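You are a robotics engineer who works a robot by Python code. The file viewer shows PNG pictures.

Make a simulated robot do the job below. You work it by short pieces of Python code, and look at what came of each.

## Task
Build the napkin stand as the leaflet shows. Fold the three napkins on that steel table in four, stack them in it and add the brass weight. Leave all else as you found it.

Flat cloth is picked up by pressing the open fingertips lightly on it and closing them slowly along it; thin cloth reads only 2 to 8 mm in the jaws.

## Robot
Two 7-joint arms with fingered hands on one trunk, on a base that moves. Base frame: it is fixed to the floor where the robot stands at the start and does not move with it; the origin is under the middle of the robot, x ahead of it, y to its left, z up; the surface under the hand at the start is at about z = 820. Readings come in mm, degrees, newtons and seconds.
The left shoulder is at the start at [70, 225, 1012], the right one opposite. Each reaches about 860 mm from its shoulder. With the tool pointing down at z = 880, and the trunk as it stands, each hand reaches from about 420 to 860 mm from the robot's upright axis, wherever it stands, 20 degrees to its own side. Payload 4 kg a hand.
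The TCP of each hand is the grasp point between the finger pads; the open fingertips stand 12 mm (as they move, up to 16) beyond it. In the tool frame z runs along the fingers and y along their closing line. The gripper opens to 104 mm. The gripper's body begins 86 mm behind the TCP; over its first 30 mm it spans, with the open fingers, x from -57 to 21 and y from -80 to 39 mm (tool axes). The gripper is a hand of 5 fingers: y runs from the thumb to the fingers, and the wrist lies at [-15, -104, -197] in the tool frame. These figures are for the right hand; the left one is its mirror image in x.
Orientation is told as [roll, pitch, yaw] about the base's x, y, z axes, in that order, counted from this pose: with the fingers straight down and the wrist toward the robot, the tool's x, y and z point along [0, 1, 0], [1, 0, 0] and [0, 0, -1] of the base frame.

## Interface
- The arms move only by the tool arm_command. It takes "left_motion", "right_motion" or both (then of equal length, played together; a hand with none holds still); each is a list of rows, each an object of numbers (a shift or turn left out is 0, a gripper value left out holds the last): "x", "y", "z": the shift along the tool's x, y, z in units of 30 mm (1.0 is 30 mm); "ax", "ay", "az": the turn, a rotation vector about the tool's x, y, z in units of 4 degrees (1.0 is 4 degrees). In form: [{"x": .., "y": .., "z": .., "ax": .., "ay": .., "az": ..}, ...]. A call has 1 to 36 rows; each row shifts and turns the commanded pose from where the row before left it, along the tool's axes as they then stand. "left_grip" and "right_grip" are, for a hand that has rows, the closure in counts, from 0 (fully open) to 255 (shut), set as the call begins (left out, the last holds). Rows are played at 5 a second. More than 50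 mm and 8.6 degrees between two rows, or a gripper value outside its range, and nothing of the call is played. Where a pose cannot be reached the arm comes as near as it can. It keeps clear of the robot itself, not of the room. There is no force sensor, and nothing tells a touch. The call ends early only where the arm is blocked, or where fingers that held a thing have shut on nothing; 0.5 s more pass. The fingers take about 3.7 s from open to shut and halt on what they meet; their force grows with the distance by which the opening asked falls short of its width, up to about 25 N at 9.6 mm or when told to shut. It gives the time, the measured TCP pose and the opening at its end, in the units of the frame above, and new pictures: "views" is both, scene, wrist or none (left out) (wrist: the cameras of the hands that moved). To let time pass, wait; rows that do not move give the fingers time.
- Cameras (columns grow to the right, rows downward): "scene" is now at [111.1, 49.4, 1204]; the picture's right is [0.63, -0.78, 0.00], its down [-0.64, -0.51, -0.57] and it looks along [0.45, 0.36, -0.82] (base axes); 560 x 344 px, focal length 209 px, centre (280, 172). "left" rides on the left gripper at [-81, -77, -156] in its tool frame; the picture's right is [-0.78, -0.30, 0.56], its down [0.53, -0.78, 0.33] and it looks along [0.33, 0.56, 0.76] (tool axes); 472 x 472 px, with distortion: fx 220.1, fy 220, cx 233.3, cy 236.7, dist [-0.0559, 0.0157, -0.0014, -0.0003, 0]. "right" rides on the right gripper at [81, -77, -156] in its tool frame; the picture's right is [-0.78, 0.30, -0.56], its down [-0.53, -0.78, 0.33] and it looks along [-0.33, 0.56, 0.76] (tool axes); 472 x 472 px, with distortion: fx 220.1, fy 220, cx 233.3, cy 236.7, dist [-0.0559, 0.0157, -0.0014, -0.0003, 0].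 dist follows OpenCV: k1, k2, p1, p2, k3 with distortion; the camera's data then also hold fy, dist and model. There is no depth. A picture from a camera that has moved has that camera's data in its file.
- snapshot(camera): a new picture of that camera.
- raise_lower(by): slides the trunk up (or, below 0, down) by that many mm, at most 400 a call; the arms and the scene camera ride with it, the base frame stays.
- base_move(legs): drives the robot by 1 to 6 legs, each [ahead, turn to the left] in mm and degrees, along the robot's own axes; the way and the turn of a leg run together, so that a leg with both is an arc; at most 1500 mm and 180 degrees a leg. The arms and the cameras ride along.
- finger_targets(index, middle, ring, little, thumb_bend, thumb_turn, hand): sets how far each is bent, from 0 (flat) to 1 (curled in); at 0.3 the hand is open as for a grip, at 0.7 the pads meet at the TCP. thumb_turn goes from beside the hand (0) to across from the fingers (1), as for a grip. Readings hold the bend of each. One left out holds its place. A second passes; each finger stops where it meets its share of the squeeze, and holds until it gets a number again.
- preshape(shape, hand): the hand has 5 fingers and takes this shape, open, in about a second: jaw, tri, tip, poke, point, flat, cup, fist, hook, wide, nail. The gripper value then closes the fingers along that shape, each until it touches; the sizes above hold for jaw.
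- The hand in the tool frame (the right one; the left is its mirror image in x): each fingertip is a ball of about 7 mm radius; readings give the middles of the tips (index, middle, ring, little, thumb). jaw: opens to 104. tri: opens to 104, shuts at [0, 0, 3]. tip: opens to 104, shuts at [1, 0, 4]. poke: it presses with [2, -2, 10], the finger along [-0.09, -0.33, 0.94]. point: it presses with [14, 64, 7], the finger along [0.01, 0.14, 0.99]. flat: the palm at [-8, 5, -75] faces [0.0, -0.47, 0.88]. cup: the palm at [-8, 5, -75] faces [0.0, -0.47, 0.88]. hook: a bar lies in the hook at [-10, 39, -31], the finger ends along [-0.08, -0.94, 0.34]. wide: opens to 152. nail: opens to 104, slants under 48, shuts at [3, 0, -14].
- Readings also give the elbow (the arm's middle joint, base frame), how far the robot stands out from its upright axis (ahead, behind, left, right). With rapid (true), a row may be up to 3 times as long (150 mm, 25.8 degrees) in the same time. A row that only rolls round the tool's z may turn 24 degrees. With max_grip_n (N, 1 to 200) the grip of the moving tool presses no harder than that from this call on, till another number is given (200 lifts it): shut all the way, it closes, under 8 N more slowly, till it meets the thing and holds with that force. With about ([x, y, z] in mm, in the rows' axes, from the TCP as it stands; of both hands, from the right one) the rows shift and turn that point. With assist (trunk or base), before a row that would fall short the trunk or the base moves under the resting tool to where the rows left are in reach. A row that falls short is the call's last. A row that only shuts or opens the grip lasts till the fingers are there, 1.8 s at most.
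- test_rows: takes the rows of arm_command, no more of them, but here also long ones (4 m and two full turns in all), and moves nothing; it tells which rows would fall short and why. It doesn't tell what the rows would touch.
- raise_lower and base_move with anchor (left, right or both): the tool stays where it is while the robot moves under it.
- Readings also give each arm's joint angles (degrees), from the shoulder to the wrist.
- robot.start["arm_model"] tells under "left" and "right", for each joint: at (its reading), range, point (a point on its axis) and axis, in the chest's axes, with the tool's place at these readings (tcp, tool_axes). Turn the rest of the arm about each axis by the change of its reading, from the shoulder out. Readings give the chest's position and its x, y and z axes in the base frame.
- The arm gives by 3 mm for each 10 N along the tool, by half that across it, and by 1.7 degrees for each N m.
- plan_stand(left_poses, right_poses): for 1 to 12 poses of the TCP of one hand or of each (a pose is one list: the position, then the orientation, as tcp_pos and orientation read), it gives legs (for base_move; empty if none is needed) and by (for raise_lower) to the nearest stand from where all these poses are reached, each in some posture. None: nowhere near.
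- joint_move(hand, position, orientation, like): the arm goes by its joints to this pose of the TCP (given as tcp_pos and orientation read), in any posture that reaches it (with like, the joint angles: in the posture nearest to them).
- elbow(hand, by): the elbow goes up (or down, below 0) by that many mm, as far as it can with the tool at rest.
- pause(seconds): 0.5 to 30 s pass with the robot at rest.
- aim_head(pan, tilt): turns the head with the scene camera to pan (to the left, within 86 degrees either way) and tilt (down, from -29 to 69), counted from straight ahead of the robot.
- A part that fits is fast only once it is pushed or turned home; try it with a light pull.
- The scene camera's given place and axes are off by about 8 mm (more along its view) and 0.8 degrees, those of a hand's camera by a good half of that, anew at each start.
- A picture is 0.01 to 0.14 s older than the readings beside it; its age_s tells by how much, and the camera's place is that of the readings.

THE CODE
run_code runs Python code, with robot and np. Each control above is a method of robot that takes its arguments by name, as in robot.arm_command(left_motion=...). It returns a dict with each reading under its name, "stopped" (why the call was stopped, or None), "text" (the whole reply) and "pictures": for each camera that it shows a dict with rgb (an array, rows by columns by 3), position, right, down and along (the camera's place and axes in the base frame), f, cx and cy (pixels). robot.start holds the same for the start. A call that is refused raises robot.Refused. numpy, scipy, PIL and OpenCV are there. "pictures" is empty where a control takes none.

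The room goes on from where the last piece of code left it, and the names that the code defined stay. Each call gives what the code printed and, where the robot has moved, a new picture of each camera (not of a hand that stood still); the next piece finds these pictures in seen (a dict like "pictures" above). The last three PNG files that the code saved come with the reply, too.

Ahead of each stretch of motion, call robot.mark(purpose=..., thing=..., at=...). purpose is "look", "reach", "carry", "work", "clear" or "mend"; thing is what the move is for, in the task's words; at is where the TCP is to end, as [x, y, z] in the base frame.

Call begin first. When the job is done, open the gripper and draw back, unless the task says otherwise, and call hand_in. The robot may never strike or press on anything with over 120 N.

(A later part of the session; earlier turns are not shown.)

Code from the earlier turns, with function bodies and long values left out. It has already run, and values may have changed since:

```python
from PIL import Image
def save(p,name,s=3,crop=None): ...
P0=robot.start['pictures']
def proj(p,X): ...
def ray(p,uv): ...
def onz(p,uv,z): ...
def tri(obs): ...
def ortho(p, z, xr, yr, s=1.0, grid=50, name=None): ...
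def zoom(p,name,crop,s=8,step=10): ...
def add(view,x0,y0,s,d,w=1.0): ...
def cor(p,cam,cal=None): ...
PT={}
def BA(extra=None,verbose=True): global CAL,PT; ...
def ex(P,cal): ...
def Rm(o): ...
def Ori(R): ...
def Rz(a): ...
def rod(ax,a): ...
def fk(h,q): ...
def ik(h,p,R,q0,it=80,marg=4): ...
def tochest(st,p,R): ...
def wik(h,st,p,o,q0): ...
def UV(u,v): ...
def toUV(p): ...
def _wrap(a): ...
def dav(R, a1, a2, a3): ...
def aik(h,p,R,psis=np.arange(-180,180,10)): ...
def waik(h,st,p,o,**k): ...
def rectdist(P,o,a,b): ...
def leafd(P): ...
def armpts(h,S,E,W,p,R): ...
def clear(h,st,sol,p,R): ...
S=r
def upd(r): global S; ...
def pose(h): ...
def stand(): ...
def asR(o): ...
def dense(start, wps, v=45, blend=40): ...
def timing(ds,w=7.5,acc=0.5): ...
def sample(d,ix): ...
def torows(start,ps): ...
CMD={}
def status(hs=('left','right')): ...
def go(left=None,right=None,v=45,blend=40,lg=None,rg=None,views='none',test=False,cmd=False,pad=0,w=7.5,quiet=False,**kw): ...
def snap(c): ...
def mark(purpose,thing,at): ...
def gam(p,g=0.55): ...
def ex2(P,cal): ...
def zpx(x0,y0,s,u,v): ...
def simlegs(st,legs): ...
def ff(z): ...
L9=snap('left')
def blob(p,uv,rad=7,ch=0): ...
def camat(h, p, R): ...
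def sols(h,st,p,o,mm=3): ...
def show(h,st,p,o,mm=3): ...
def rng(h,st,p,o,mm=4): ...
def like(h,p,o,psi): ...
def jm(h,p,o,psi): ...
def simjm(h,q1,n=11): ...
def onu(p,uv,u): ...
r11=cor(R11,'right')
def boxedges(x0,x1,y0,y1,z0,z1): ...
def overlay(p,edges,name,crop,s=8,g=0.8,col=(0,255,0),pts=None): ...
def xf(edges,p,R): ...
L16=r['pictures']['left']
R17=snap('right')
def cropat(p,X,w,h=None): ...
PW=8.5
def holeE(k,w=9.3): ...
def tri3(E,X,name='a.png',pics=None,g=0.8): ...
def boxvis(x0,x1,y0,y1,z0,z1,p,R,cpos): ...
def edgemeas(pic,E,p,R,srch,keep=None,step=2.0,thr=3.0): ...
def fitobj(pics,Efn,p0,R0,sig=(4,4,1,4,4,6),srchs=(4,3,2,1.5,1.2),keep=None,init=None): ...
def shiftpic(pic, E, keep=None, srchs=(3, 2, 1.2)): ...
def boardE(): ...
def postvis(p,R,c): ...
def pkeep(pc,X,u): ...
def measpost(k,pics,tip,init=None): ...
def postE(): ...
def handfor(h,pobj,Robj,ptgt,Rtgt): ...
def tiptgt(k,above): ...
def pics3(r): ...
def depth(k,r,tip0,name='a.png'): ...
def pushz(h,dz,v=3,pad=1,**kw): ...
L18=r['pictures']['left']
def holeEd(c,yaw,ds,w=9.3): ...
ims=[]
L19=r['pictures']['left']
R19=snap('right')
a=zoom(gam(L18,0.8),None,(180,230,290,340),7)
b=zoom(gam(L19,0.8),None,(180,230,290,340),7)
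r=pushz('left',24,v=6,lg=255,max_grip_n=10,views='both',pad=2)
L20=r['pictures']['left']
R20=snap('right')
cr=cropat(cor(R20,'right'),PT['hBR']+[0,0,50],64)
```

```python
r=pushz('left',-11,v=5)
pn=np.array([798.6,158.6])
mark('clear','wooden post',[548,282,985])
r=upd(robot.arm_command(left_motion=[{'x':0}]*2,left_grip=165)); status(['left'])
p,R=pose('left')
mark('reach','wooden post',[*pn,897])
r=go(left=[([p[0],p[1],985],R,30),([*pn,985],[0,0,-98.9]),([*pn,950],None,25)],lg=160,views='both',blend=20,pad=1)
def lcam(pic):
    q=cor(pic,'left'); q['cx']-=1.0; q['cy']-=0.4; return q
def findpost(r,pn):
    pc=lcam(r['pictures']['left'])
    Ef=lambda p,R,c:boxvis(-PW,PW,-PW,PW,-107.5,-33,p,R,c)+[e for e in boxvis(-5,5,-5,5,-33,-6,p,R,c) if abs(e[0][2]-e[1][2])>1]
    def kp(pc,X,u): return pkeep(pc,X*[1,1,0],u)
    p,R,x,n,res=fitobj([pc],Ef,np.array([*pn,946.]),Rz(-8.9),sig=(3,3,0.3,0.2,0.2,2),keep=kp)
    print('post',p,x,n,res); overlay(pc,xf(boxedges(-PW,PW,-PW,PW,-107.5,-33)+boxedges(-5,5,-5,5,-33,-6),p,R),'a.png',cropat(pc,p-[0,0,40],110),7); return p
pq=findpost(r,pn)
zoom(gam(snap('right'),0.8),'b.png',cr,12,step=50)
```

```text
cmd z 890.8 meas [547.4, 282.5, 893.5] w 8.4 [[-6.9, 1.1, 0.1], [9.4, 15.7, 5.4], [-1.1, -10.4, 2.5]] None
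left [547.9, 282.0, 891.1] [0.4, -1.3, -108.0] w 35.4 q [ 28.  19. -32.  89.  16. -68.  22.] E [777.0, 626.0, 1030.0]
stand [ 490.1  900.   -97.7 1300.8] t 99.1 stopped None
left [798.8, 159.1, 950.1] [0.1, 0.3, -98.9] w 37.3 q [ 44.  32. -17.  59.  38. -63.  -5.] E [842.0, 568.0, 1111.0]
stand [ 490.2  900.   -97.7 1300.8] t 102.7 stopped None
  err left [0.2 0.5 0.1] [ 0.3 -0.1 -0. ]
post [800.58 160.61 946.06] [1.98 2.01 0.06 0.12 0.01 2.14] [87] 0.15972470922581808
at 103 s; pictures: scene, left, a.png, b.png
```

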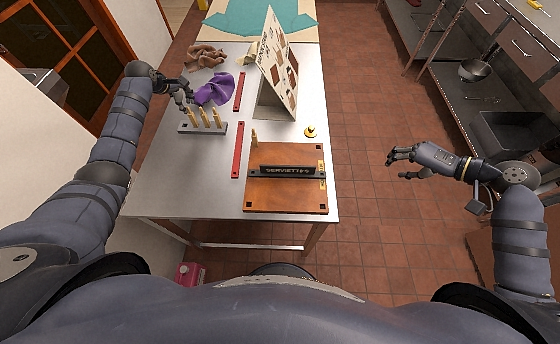

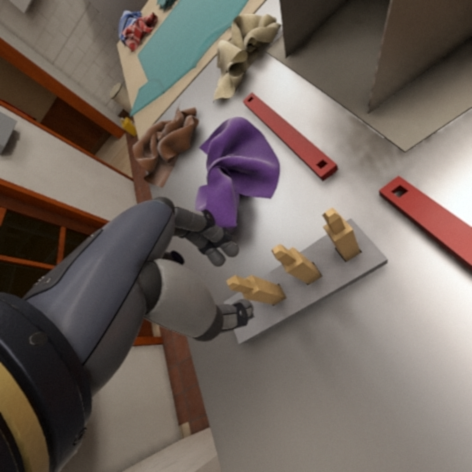

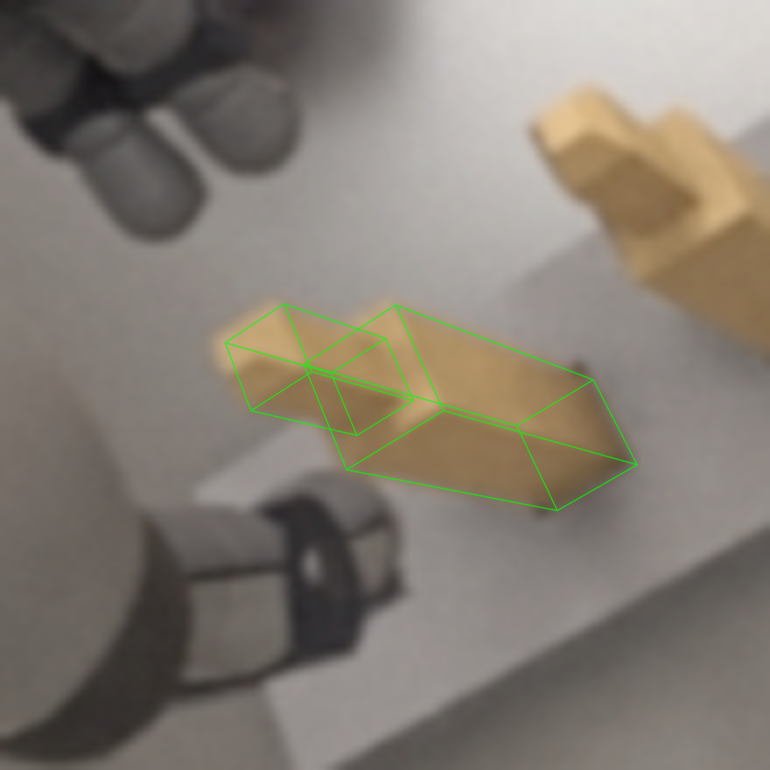

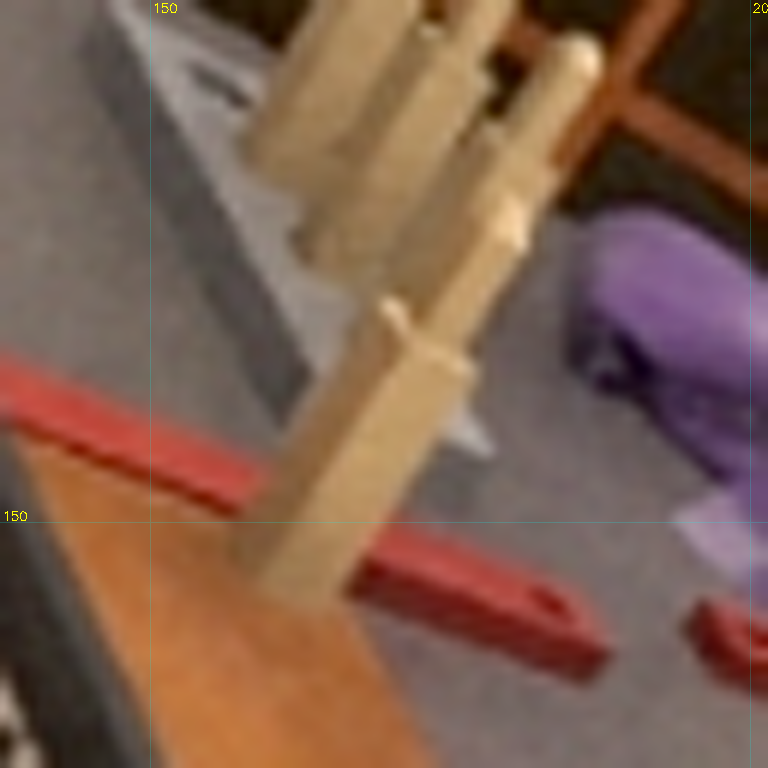

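```python
def pickpost(pp,k,via):
    mark('reach','wooden post',[*pp,897])
    go(left=[([*pp,897],[0,0,-98.9],18)],lg=170,quiet=True)
    upd(robot.arm_command(left_motion=[{'x':0}]*2,left_grip=255,max_grip_n=10)); print(S['left_tcp_pos'],S['left_fingertips'])
    hp=PT[k][:2]; mark('carry','wooden post',[*hp,897])
    r=go(left=[([*pp,925],[0,0,-98.9],14),([*pp,975],None,35)]+via+[([*hp,975],[0,0,-94.7]),([*hp,932],None,18)],views='both',pad=2,blend=30); print(S['left_fingertips'])
    return r
r=pickpost(np.array([800.2,159.8]),'hFR',[([700,250,1035],None),([480,300,1035],[0,0,-94.7])])
pf,Rf,bot=measpost('hFR',pics3(r),pose('left')[0]+[0,0,49.5])
```

```text
[800.2, 158.9, 897.4] [[-9.2, 9.6, 3.3], [8.3, 12.7, 3.9], [24.0, -6.6, -61.7], [36.1, -6.4, -66.8], [-0.9, -13.6, 2.5]]
left [307.9, 302.8, 932.8] [-0.1, 0.2, -94.8] w 12.4 q [ 58.  -5. -72.  62.  19. -76.  68.] E [617.0, 529.0, 1134.0]
stand [ 489.9  900.1  -97.7 1301. ] t 110.5 stopped None
  err left [ 0.1 -0.2  0.8] [ 0.2  0.1 -0.1]
[[-7.4, 8.6, 2.9], [7.9, 11.9, 4.5], [25.2, -3.8, -65.1], [37.0, -5.4, -70.0], [-0.8, -15.4, 2.8]]
shift [-1.44 -0.81]
shift [-0.15 -0.36]
shift [-0.56 -0.46]
fit [ 1.11  3.16 -0.33  1.17  0.52 12.39] [97, 49, 15] 0.19 bottom-hole [ 0.48  4.2  19.55]
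at 111 s; pictures: scene, left, a.png, c.png
```

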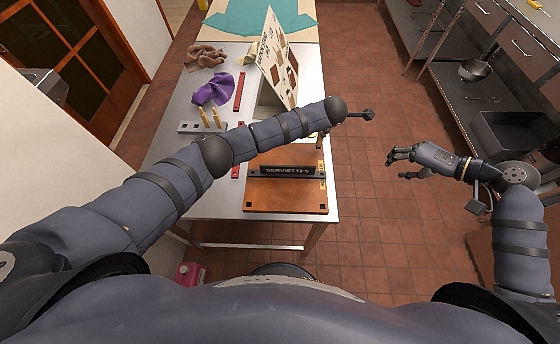

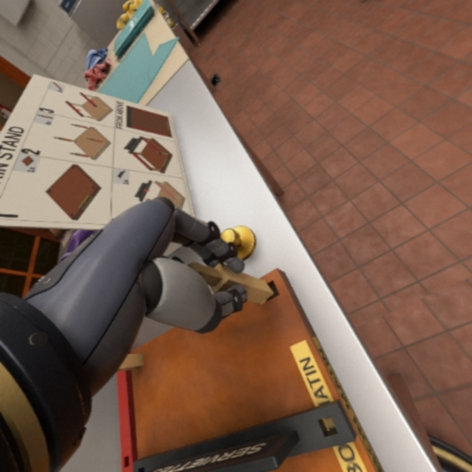

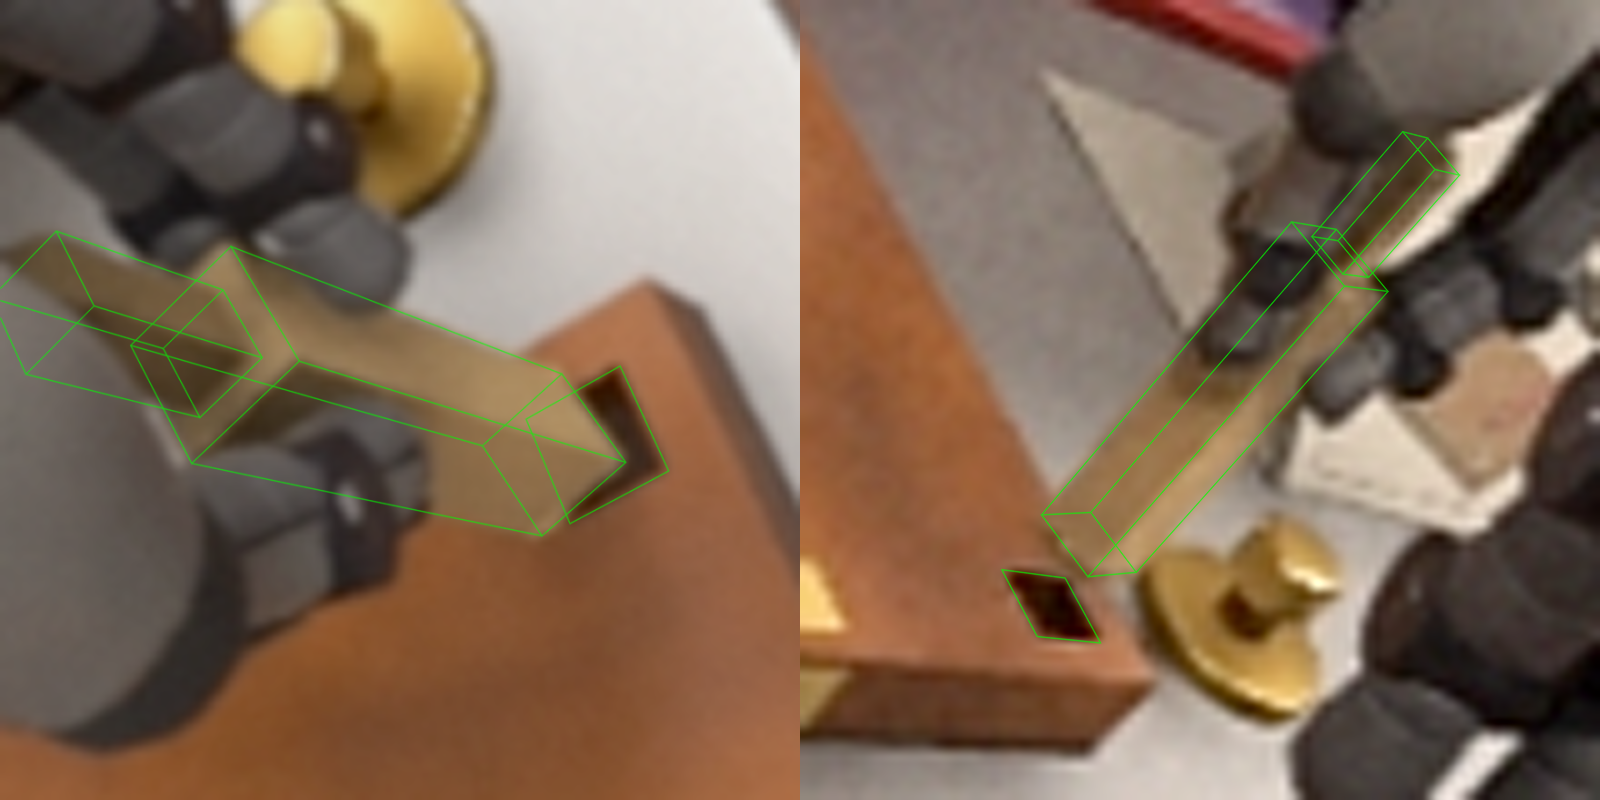

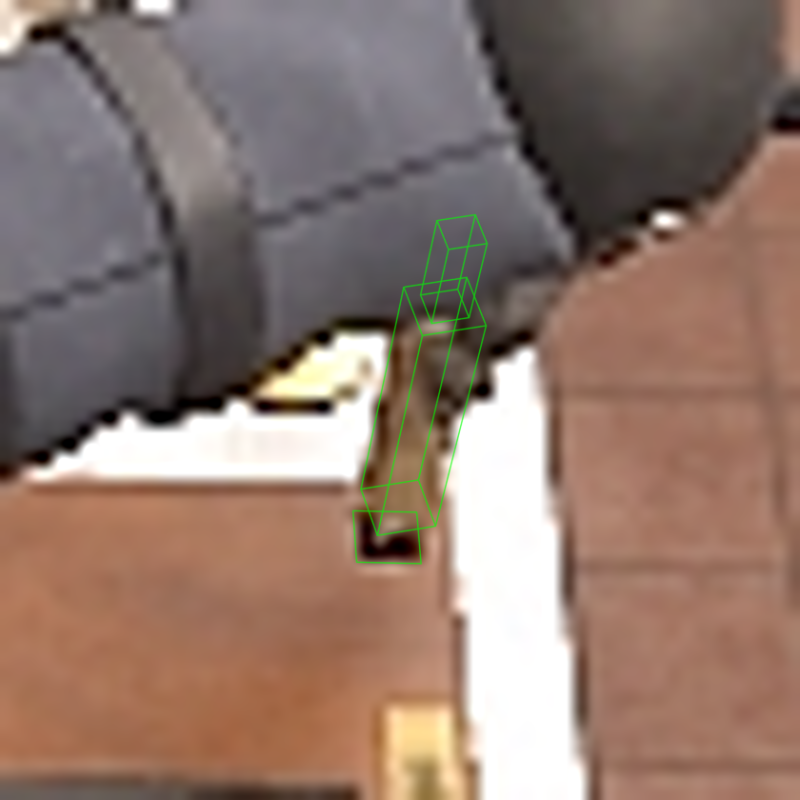

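```python
def insert(k,pf,Rf):
    a,Ra=handfor('left',pf,Rf,tiptgt(k,11),Rz(-4.7)); b=a-[0,0,11+16.5+5]
    mark('work','wooden post',b)
    r=go(left=[(a,Ra,8),(a-[0,0,3],Ra,2),(b,Ra,6)],views='both',pad=1,w=5,blend=0); print(S['left_fingertips']); return r
r=insert('hFR',pf,Rf)
depth('hFR',r,946)
```

```text
left [304.6, 300.7, 896.6] [0.6, -1.1, -107.1] w 11.6 q [ 62.  -2. -86.  60.  28. -62.  65.] E [631.0, 516.0, 1149.0]
stand [ 490.4  901.3  -97.7 1300.7] t 113.0 stopped None
  err left [-1.4  0.5  4.8] [-0.2  0.1  0.1]
[[-7.4, 8.6, 2.9], [8.6, 11.4, 3.5], [25.2, -3.8, -65.1], [37.0, -5.4, -70.0], [-0.4, -15.3, 3.0]]
tip [306.43 303.02 947.24] [-1.37 -0.01  1.24 -0.72 -0.66  0.69] [68, 28, 2] 0.2891428257235303
at 113 s; pictures: scene, left, a.png, c.png
```

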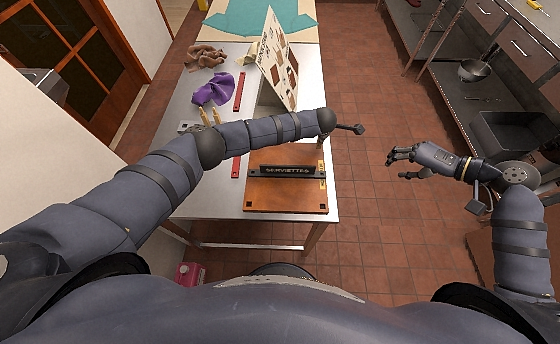

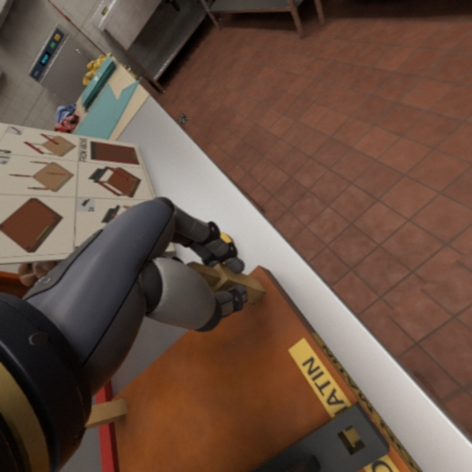

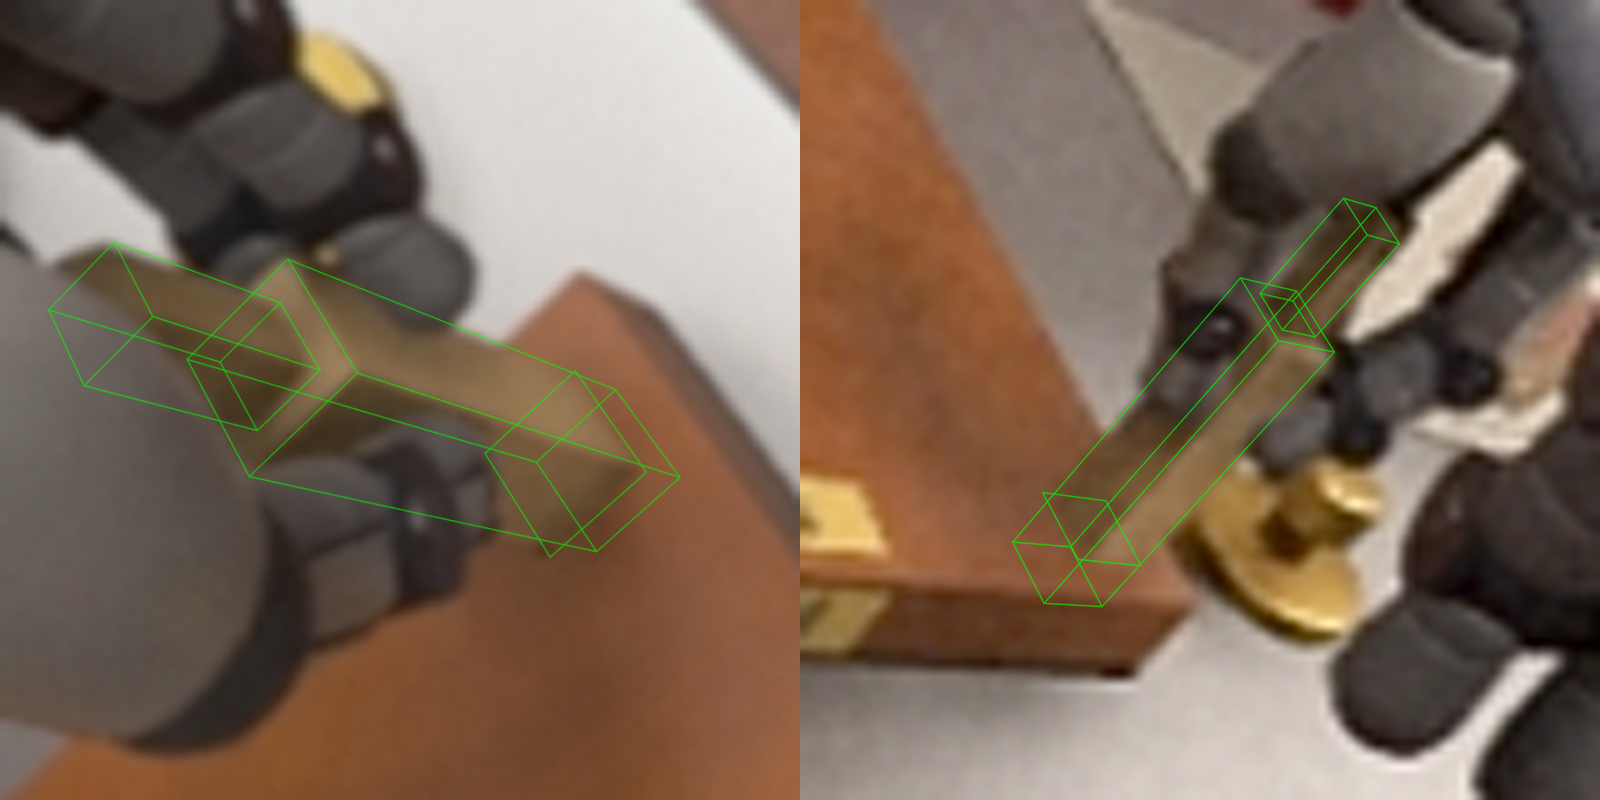

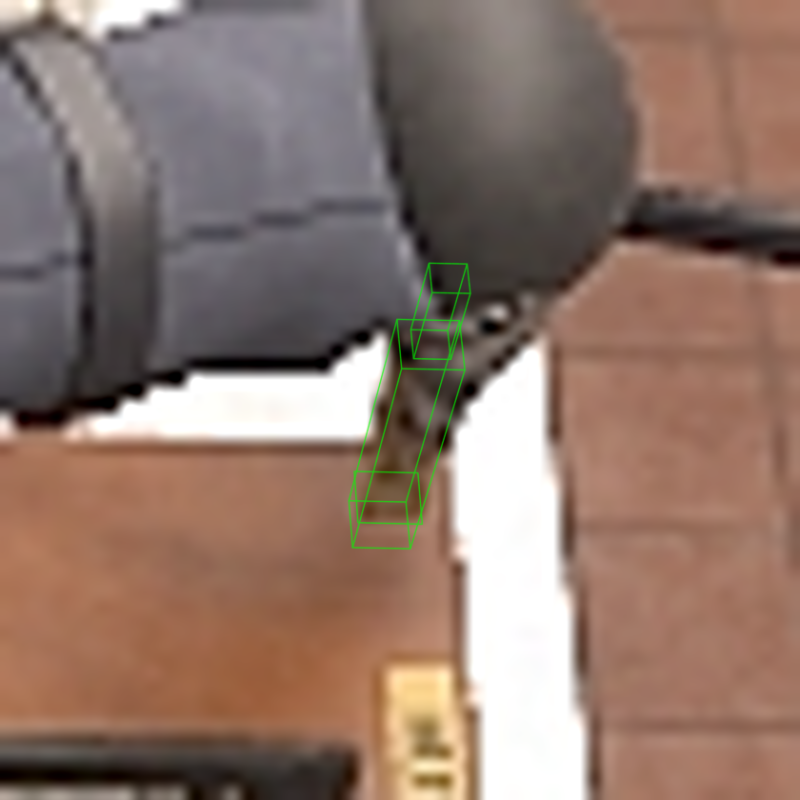

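```python
def release_to(pn,via):
    p,R=CMD['left']; mark('clear','wooden post',[p[0],p[1],985])
    upd(robot.arm_command(left_motion=[{'z':-0.12},{'x':0}],left_grip=165))
    p,R=pose('left'); mark('reach','wooden post',[*pn,897])
    return go(left=[([p[0],p[1],990],R,30)]+via+[([*pn,990],[0,0,-98.9]),([*pn,950],None,25)],lg=160,views='both',blend=25,pad=1)
pn=np.array([750.8,167.5])
r=release_to(pn,[([520,305,1000],[0,0,-100])])
pq=findpost(r,pn)
```

```text
left [751.1, 167.4, 949.0] [-0.1, -0.2, -98.9] w 38.6 q [ 64.  46. -74.  66.  61. -46.  24.] E [898.0, 552.0, 1201.0]
stand [ 490.3  900.   -97.7 1300.6] t 118.6 stopped None
  err left [ 0.3 -0.1 -1. ] [-0.2  0.1 -0. ]
post [750.55 166.89 946.18] [-0.25 -0.61  0.18  0.28  0.    2.65] [93] 0.1811425456260179
at 119 s; pictures: scene, left, a.png
```

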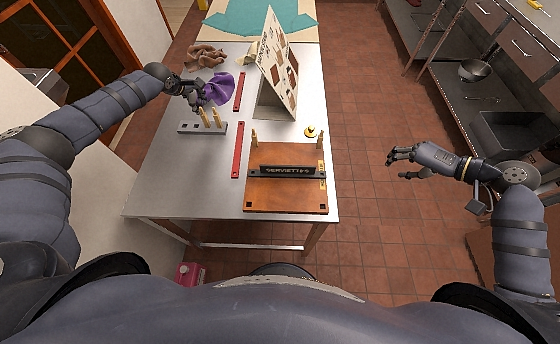

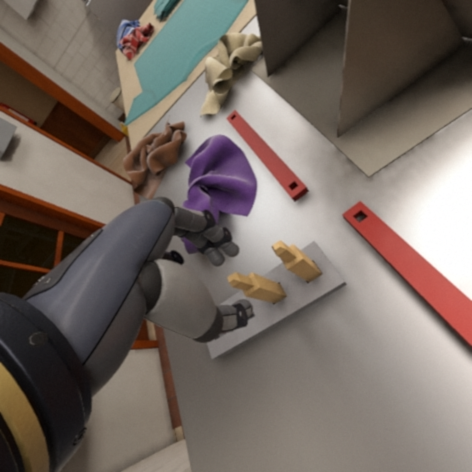

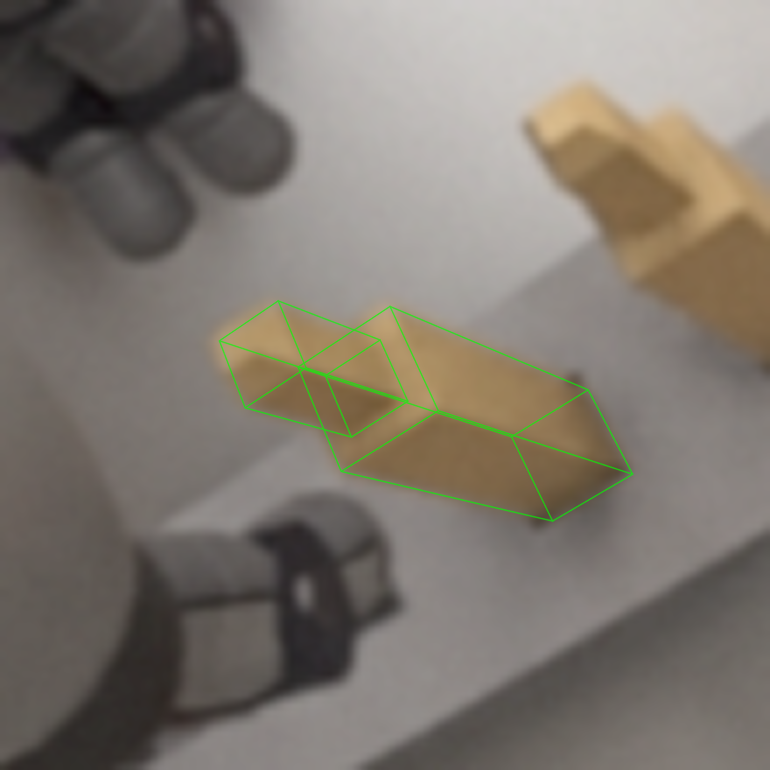

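```python
def pickpost(pp,k,via,yaw=-105):
    mark('reach','wooden post',[*pp,897])
    go(left=[([*pp,897],[0,0,-98.9],18)],lg=170,quiet=True)
    upd(robot.arm_command(left_motion=[{'x':0}]*2,left_grip=255,max_grip_n=10)); print(S['left_tcp_pos'],S['left_fingertips'])
    hp=PT[k][:2]+[-1,-2.5]; mark('carry','wooden post',[*hp,897])
    r=go(left=[([*pp,925],[0,0,-98.9],14),([*pp,975],None,35)]+via+[([*hp,980],[0,0,yaw]),([*hp,932],None,18)],views='both',pad=2,blend=30); print(S['left_fingertips'])
    return r
r=pickpost(np.array([750.4,166.8]),'hFL',[([690,320,1005],None),([470,480,1005],[0,0,-102])])
if r: pf,Rf,bot=measpost('hFL',pics3(r),pose('left')[0]+[1,2.5,49.5])
```

```text
[750.3, 166.6, 897.4] [[-7.7, 11.1, 2.8], [8.9, 15.4, 4.1], [25.2, -7.2, -61.9], [36.1, -6.3, -68.6], [-0.9, -12.1, 2.9]]
left [327.9, 544.3, 931.6] [0.2, 0.5, -105.0] w 13.2 q [  54.    2.  -93.  108.   17. -100.   92.] E [661.0, 538.0, 1105.0]
stand [ 490.1  900.1  -97.7 1300.5] t 126.5 stopped None
  err left [ 0.5  0.9 -0.4] [ 0.4 -0.3 -0. ]
[[-7.7, 11.1, 2.8], [9.6, 14.4, 2.7], [25.0, -3.8, -65.2], [37.4, -4.2, -70.2], [0.8, -12.5, 4.0]]
shift [-1.21 -0.07]
shift [ 0.42 -0.71]
shift [-1.24  1.9 ]
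fit [ 1.06 -3.15 -1.67 -1.77 -0.93  2.12] [96, 73, 0] 0.34 bottom-hole [ 2.65 -4.27 17.03]
at 127 s; pictures: scene, left, a.png, c.png
```

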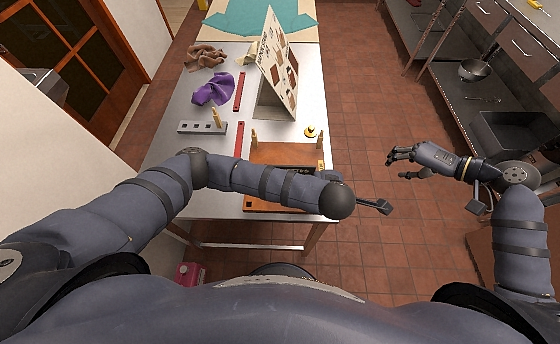

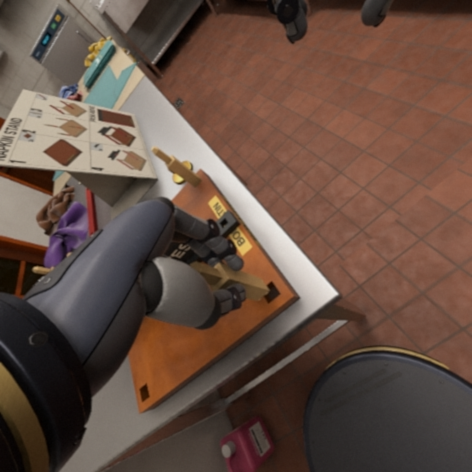

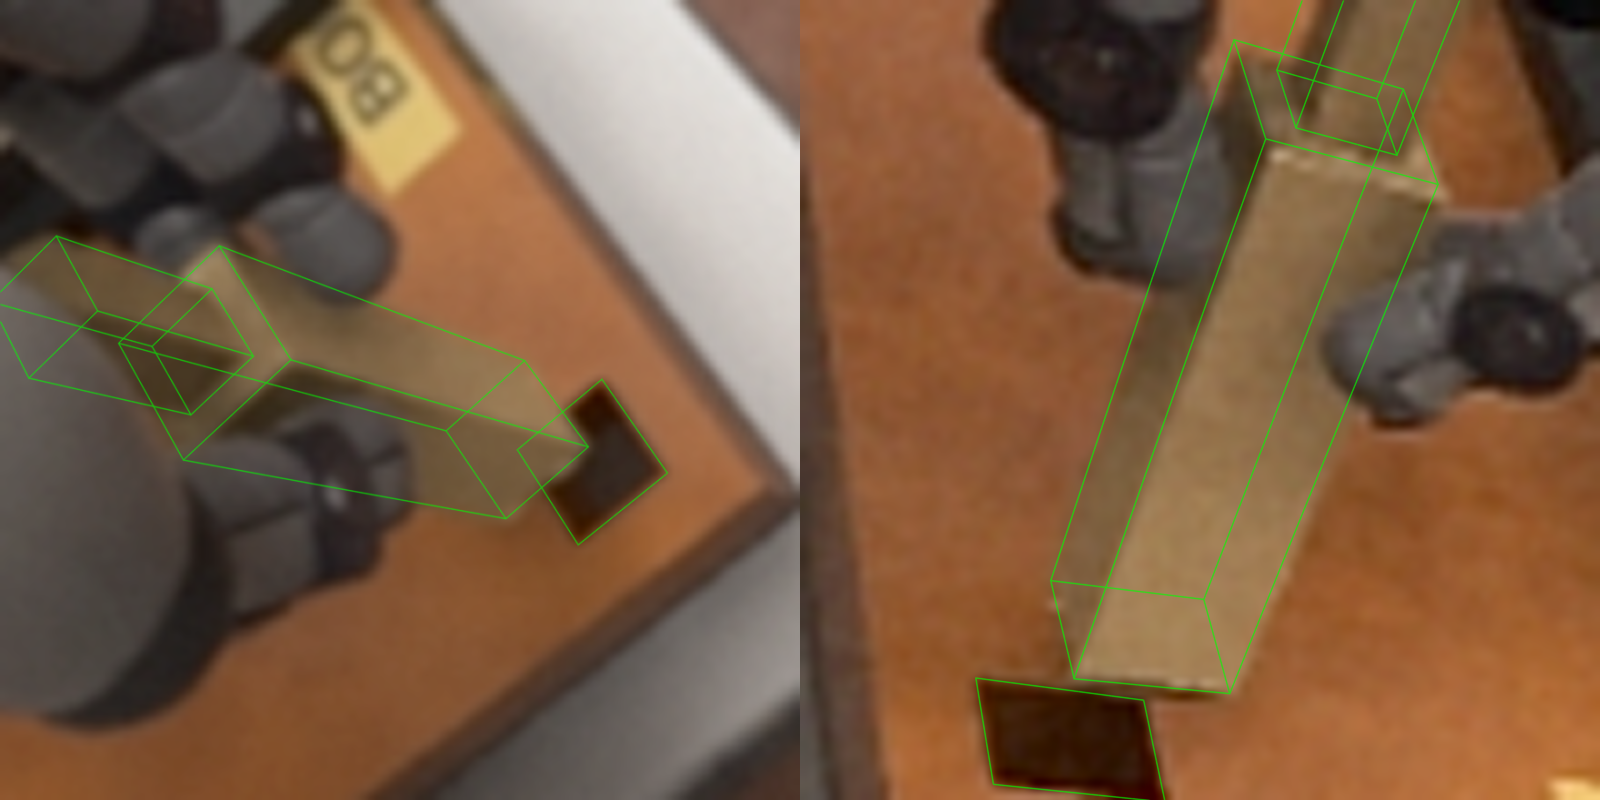

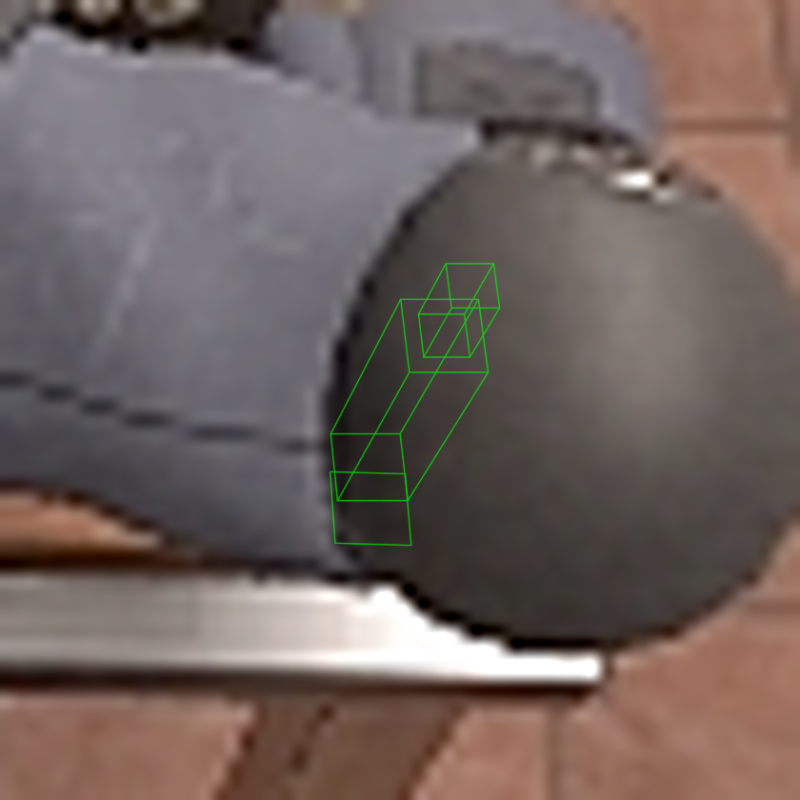

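```python
r=insert('hFL',pf,Rf)
if r and S['left_tcp_pos'][2]<899.5:
    pn=np.array([701.0,174.6])
    r=release_to(pn,[([480,460,1000],[0,0,-102]),([660,300,1000],[0,0,-100])])
    pq=findpost(r,pn)
```

```text
left [325.7, 546.3, 896.7] [-1.2, 1.6, -107.4] w 15.1 q [ 52.   4. -96. 105.  16. -93.  91.] E [671.0, 544.0, 1095.0]
stand [ 490.3  900.7  -97.7 1300.2] t 129.0 stopped None
  err left [-0.7 -0.3  3.5] [-0.3  0.1 -0.2]
[[-9.3, 11.5, 3.2], [9.6, 14.4, 2.7], [25.0, -3.8, -65.2], [37.4, -4.2, -70.2], [0.2, -12.2, 1.2]]
left [701.7, 175.4, 948.1] [-0.1, 0.2, -98.6] w 40.5 q [ 65.  43. -74.  70.  54. -49.  33.] E [883.0, 543.0, 1196.0]
stand [ 490.   899.8  -97.7 1299.7] t 134.2 stopped None
  err left [ 0.7  0.8 -1.9] [0.2 0.1 0.3]
post [700.77 171.63 946.09] [-0.23 -2.97  0.09  0.11 -0.07  3.5 ] [97] 0.16879539160610876
at 134 s; pictures: scene, left, a.png
```

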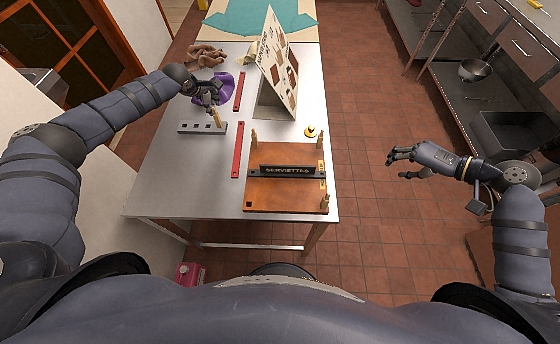

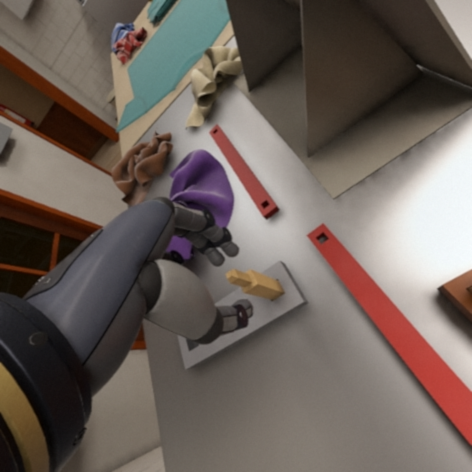

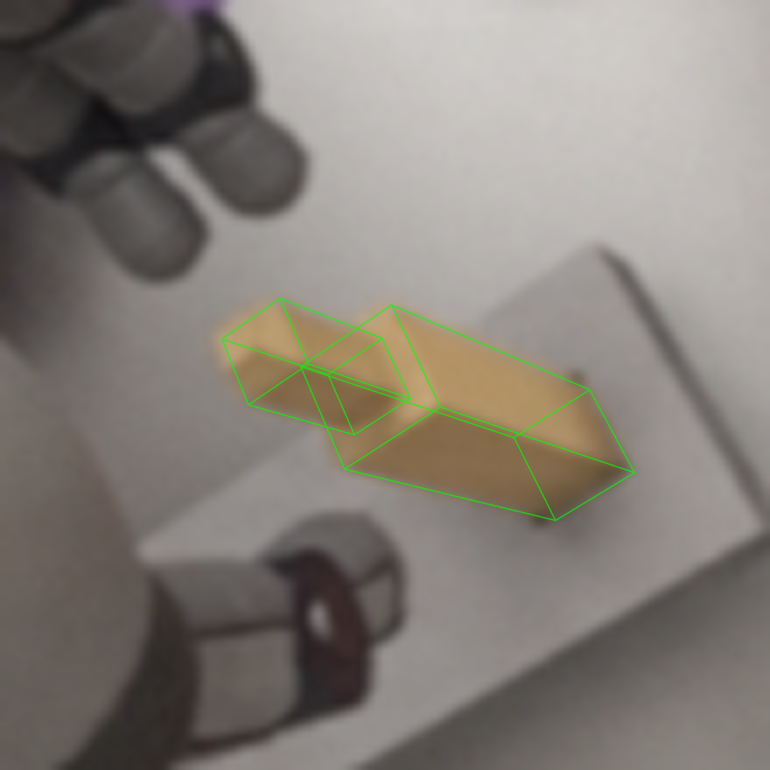

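```python
for z in (975,945,932,892): print(z,rng('left',stand(),[571,523,z],[0,0,-105]),rng('left',stand(),[640,470,z],[0,0,-105]))
pp=np.array([700.7,171.8]); k='hBL'
mark('reach','wooden post',[*pp,897])
go(left=[([*pp,897],[0,0,-96.5],18)],lg=170,quiet=True)
upd(robot.arm_command(left_motion=[{'x':0}]*2,left_grip=255,max_grip_n=10)); print(S['left_tcp_pos'],S['left_fingertips'])
hp=PT[k][:2]+[-2,-1]; mark('carry','wooden post',[*hp,897])
r=go(left=[([*pp,925],[0,0,-96.5],14),([*pp,965],None,35),([650,440,955],[0,0,-105]),([*hp,945],[0,0,-106.5],30),([*hp,932],None,12)],views='both',pad=2,blend=30); print(S['left_fingertips'])
if r: pf,Rf,bot=measpost(k,pics3(r),pose('left')[0]+[2,1,49.5])
```

```text
975 d=238 psi None d=266 psi [-20, 110, 14]
945 d=256 psi None d=282 psi [-20, 110, 14]
932 d=264 psi [-20, 120, 15] d=289 psi [-20, 120, 15]
892 d=291 psi [-20, 120, 15] d=315 psi [-20, 120, 15]
[700.8, 171.3, 897.3] [[-7.5, 9.1, 3.5], [9.8, 14.2, 3.0], [24.8, -6.6, -61.7], [35.7, -6.9, -67.1], [-0.3, -13.1, 3.0]]
left [569.1, 524.7, 932.9] [0.0, 0.2, -106.6] w 11.6 q [ 44.  51. -85. 139.  11. -83.  80.] E [924.0, 612.0, 1141.0]
stand [ 490.2  900.   -97.7 1300.4] t 140.9 stopped None
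  err left [-0.6  0.4  0.9] [ 0.2 -0.1 -0.1]
[[-8.1, 8.2, 2.9], [9.8, 14.2, 3.0], [24.8, -4.3, -64.1], [36.5, -5.5, -70.4], [-1.1, -13.7, 2.0]]
shift [-0.74  0.  ]
shift [ 0.39 -0.31]
shift [-0.62  1.81]
fit [ 0.19 -1.14 -1.25  0.77 -0.04  1.95] [93, 53, 1] 0.21 bottom-hole [-0.42  0.19 18.69]
at 141 s; pictures: scene, left, a.png, c.png
```

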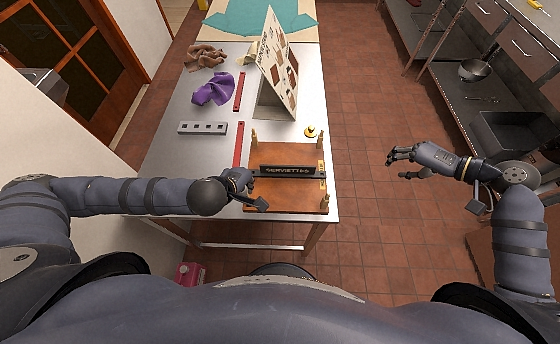

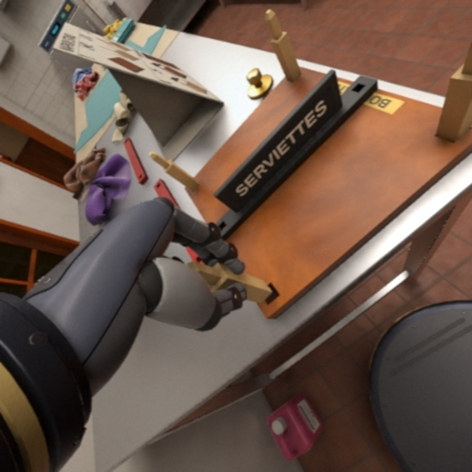

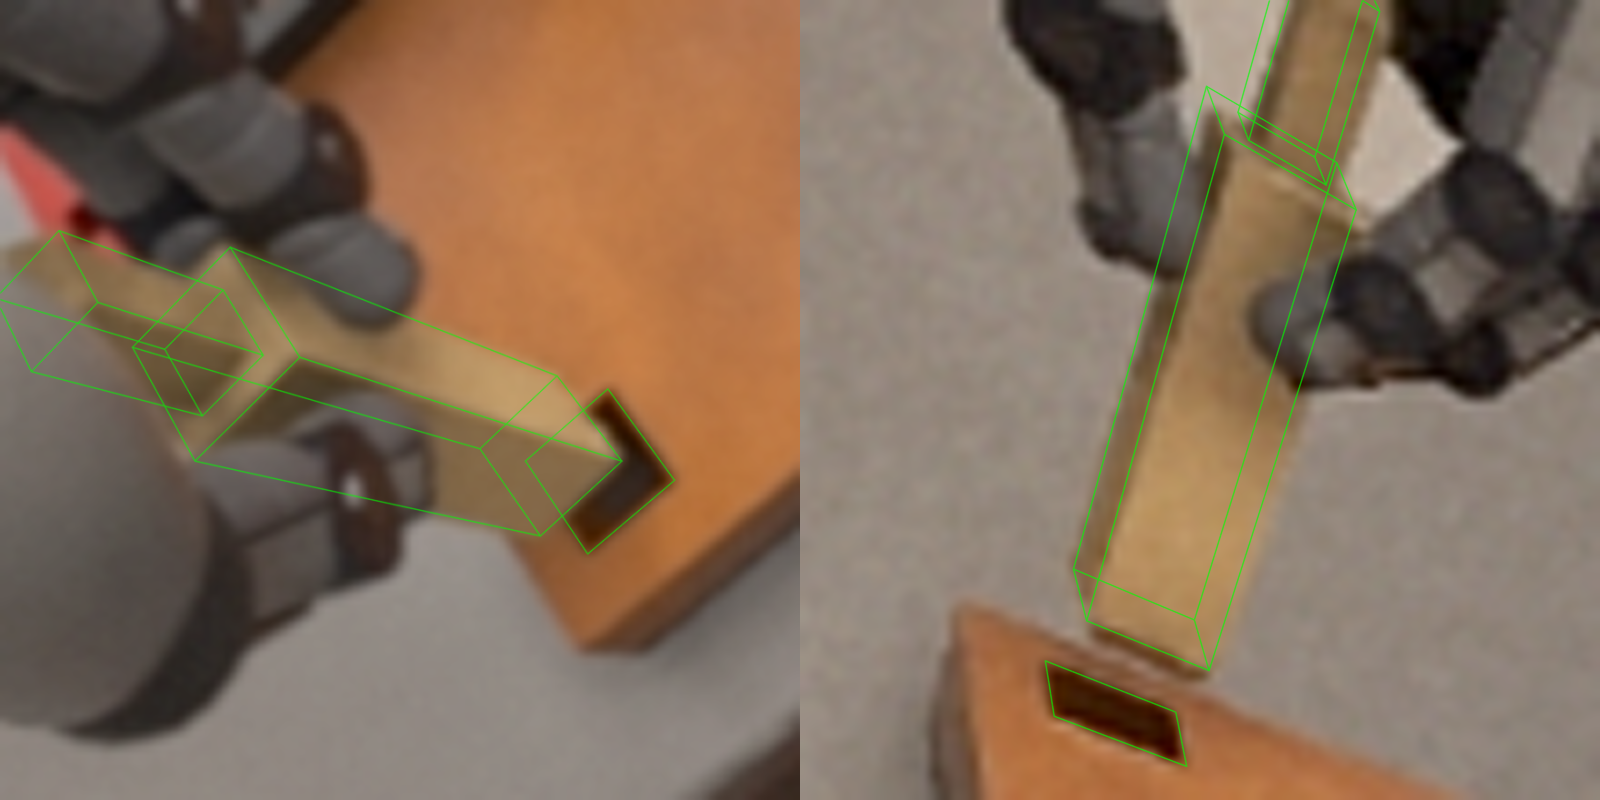

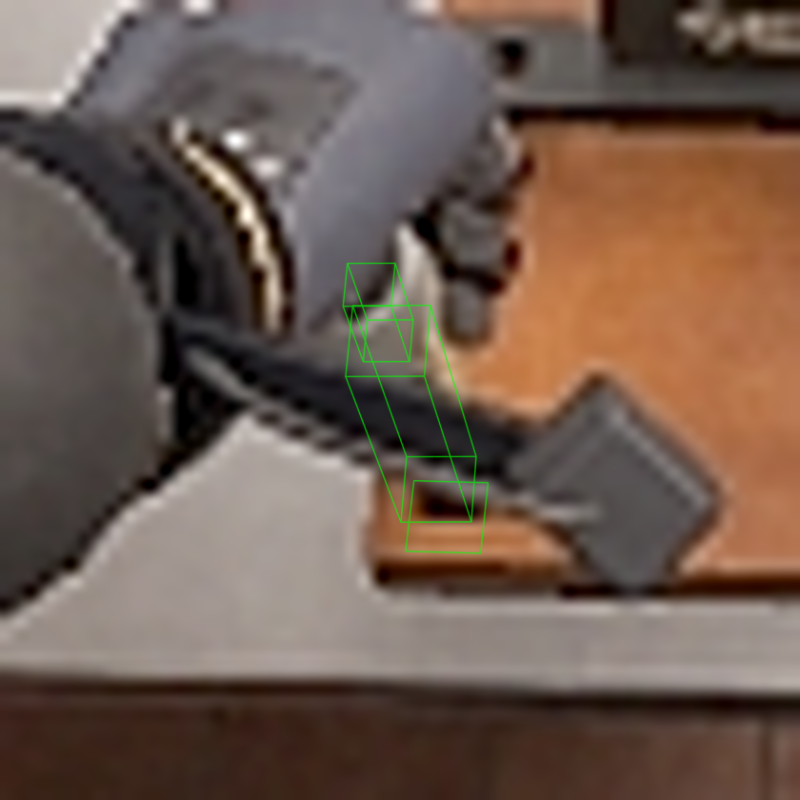

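```python
r=insert('hBL',pf+[0,-0.9,0],Rf)
assert S['left_tcp_pos'][2]<899.5
p,R=CMD['left']; mark('clear','wooden post',[p[0]+90,p[1]-30,950])
upd(robot.arm_command(left_motion=[{'z':-0.12},{'x':0}],left_grip=165))
p,R=pose('left'); rc=(PT['r1L']+PT['r1R'])/2
mark('reach','red rail',[*rc[:2],831])
r=go(left=[([p[0]+8,p[1]-1,925],R,20),([p[0]+95,p[1]-25,945],None,35),([rc[0]+30,rc[1]+30,975],[0,0,-170]),([rc[0]+3,rc[1],960],[0,0,-183])],lg=160,views='both',blend=25,pad=1)
print(S['left_fingertips'])
```

```text
left [568.7, 526.1, 896.6] [0.1, -1.0, -108.2] w 11.9 q [ 40.  51. -88. 134.   4. -77.  80.] E [925.0, 625.0, 1129.0]
stand [ 489.9  900.8  -97.7 1300.6] t 143.2 stopped None
  err left [-0.9 -0.3  3.9] [-0.4  0.2  0.3]
[[-8.1, 8.2, 2.9], [9.4, 13.3, 3.1], [24.8, -4.3, -64.1], [36.5, -5.5, -70.4], [0.3, -13.7, 3.0]]
left [623.9, 272.3, 960.6] [0.1, 0.1, 176.5] w 39.2 q [ 70.  40. -79.  62. 113. -67. -74.] E [863.0, 525.0, 1212.0]
stand [ 490.5  900.4  -97.7 1299.8] t 147.9 stopped None
  err left [-1.6  0.1  0.6] [-0.1 -0.1 -0.5]
[[-9.0, 27.5, 4.6], [8.7, 25.9, 3.9], [25.3, -7.0, -55.8], [37.1, -8.1, -61.2], [0.4, -26.8, 3.9]]
at 148 s; pictures: scene, left
```

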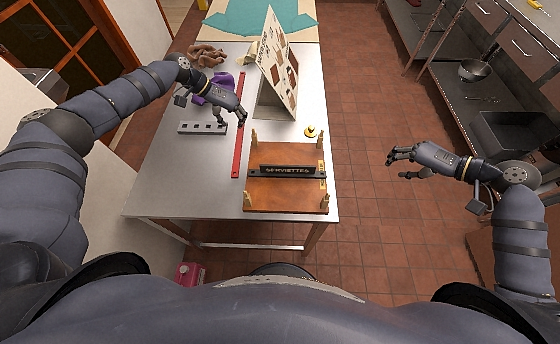

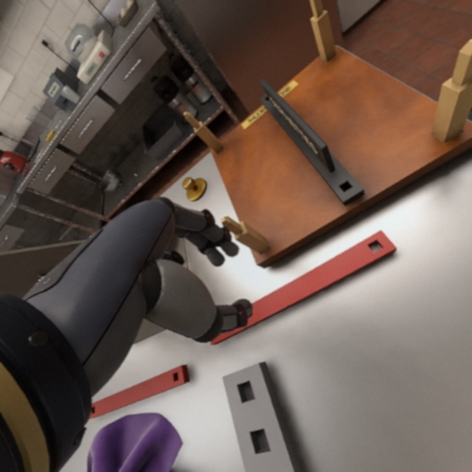

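```python
L21=r['pictures']['left']; l21=lcam(L21)
RL,RW,RT,HS,HW=138.2,13.0,12.0,122.2,5.65
def sq(cx,w,z=0): return boxedges(cx-w,cx+w,-w,w,z,z)[:4]
def railE(): return boxedges(-RL,RL,-RW,RW,-RT,0)+sq(HS,HW)+sq(-HS,HW)
def railvis(p,R,c): return boxvis(-RL,RL,-RW,RW,-RT,0,p,R,c)+sq(HS,HW)+sq(-HS,HW)
def rkeep(pc,X,u):
    im=pc['rgb'].astype(float)+1; i,j=int(round(u[1])),int(round(u[0])); w=im[i-2:i+3,j-2:j+3]
    return ((w[...,0]/w[...,1]>2.0)&(w[...,1]/w[...,2]<1.45)).sum()>=3
pr,Rr,x,n,res=fitobj([l21],railvis,rc,Rz(-93),sig=(3,3,0.3,0.1,0.1,1),keep=rkeep); print(pr,x,n,res)
E=xf(railE(),pr,Rr)
for k in ['hFL','hFR','hBL','hBR']: E+=xf(boxedges(-PW,PW,-PW,PW,-99.6,-33)+boxedges(-5,5,-5,5,-33,-6),np.array([*PT[k][:2],946]),Rz(-4.7))
overlay(l21,E,'a.png',(170,0,472,360),4)
```

```text
[625.25 274.57 831.78] [ 2.78  2.41  0.    0.01 12.18 -0.09] [226] 0.07286550433253919
at 148 s; pictures: a.png
```

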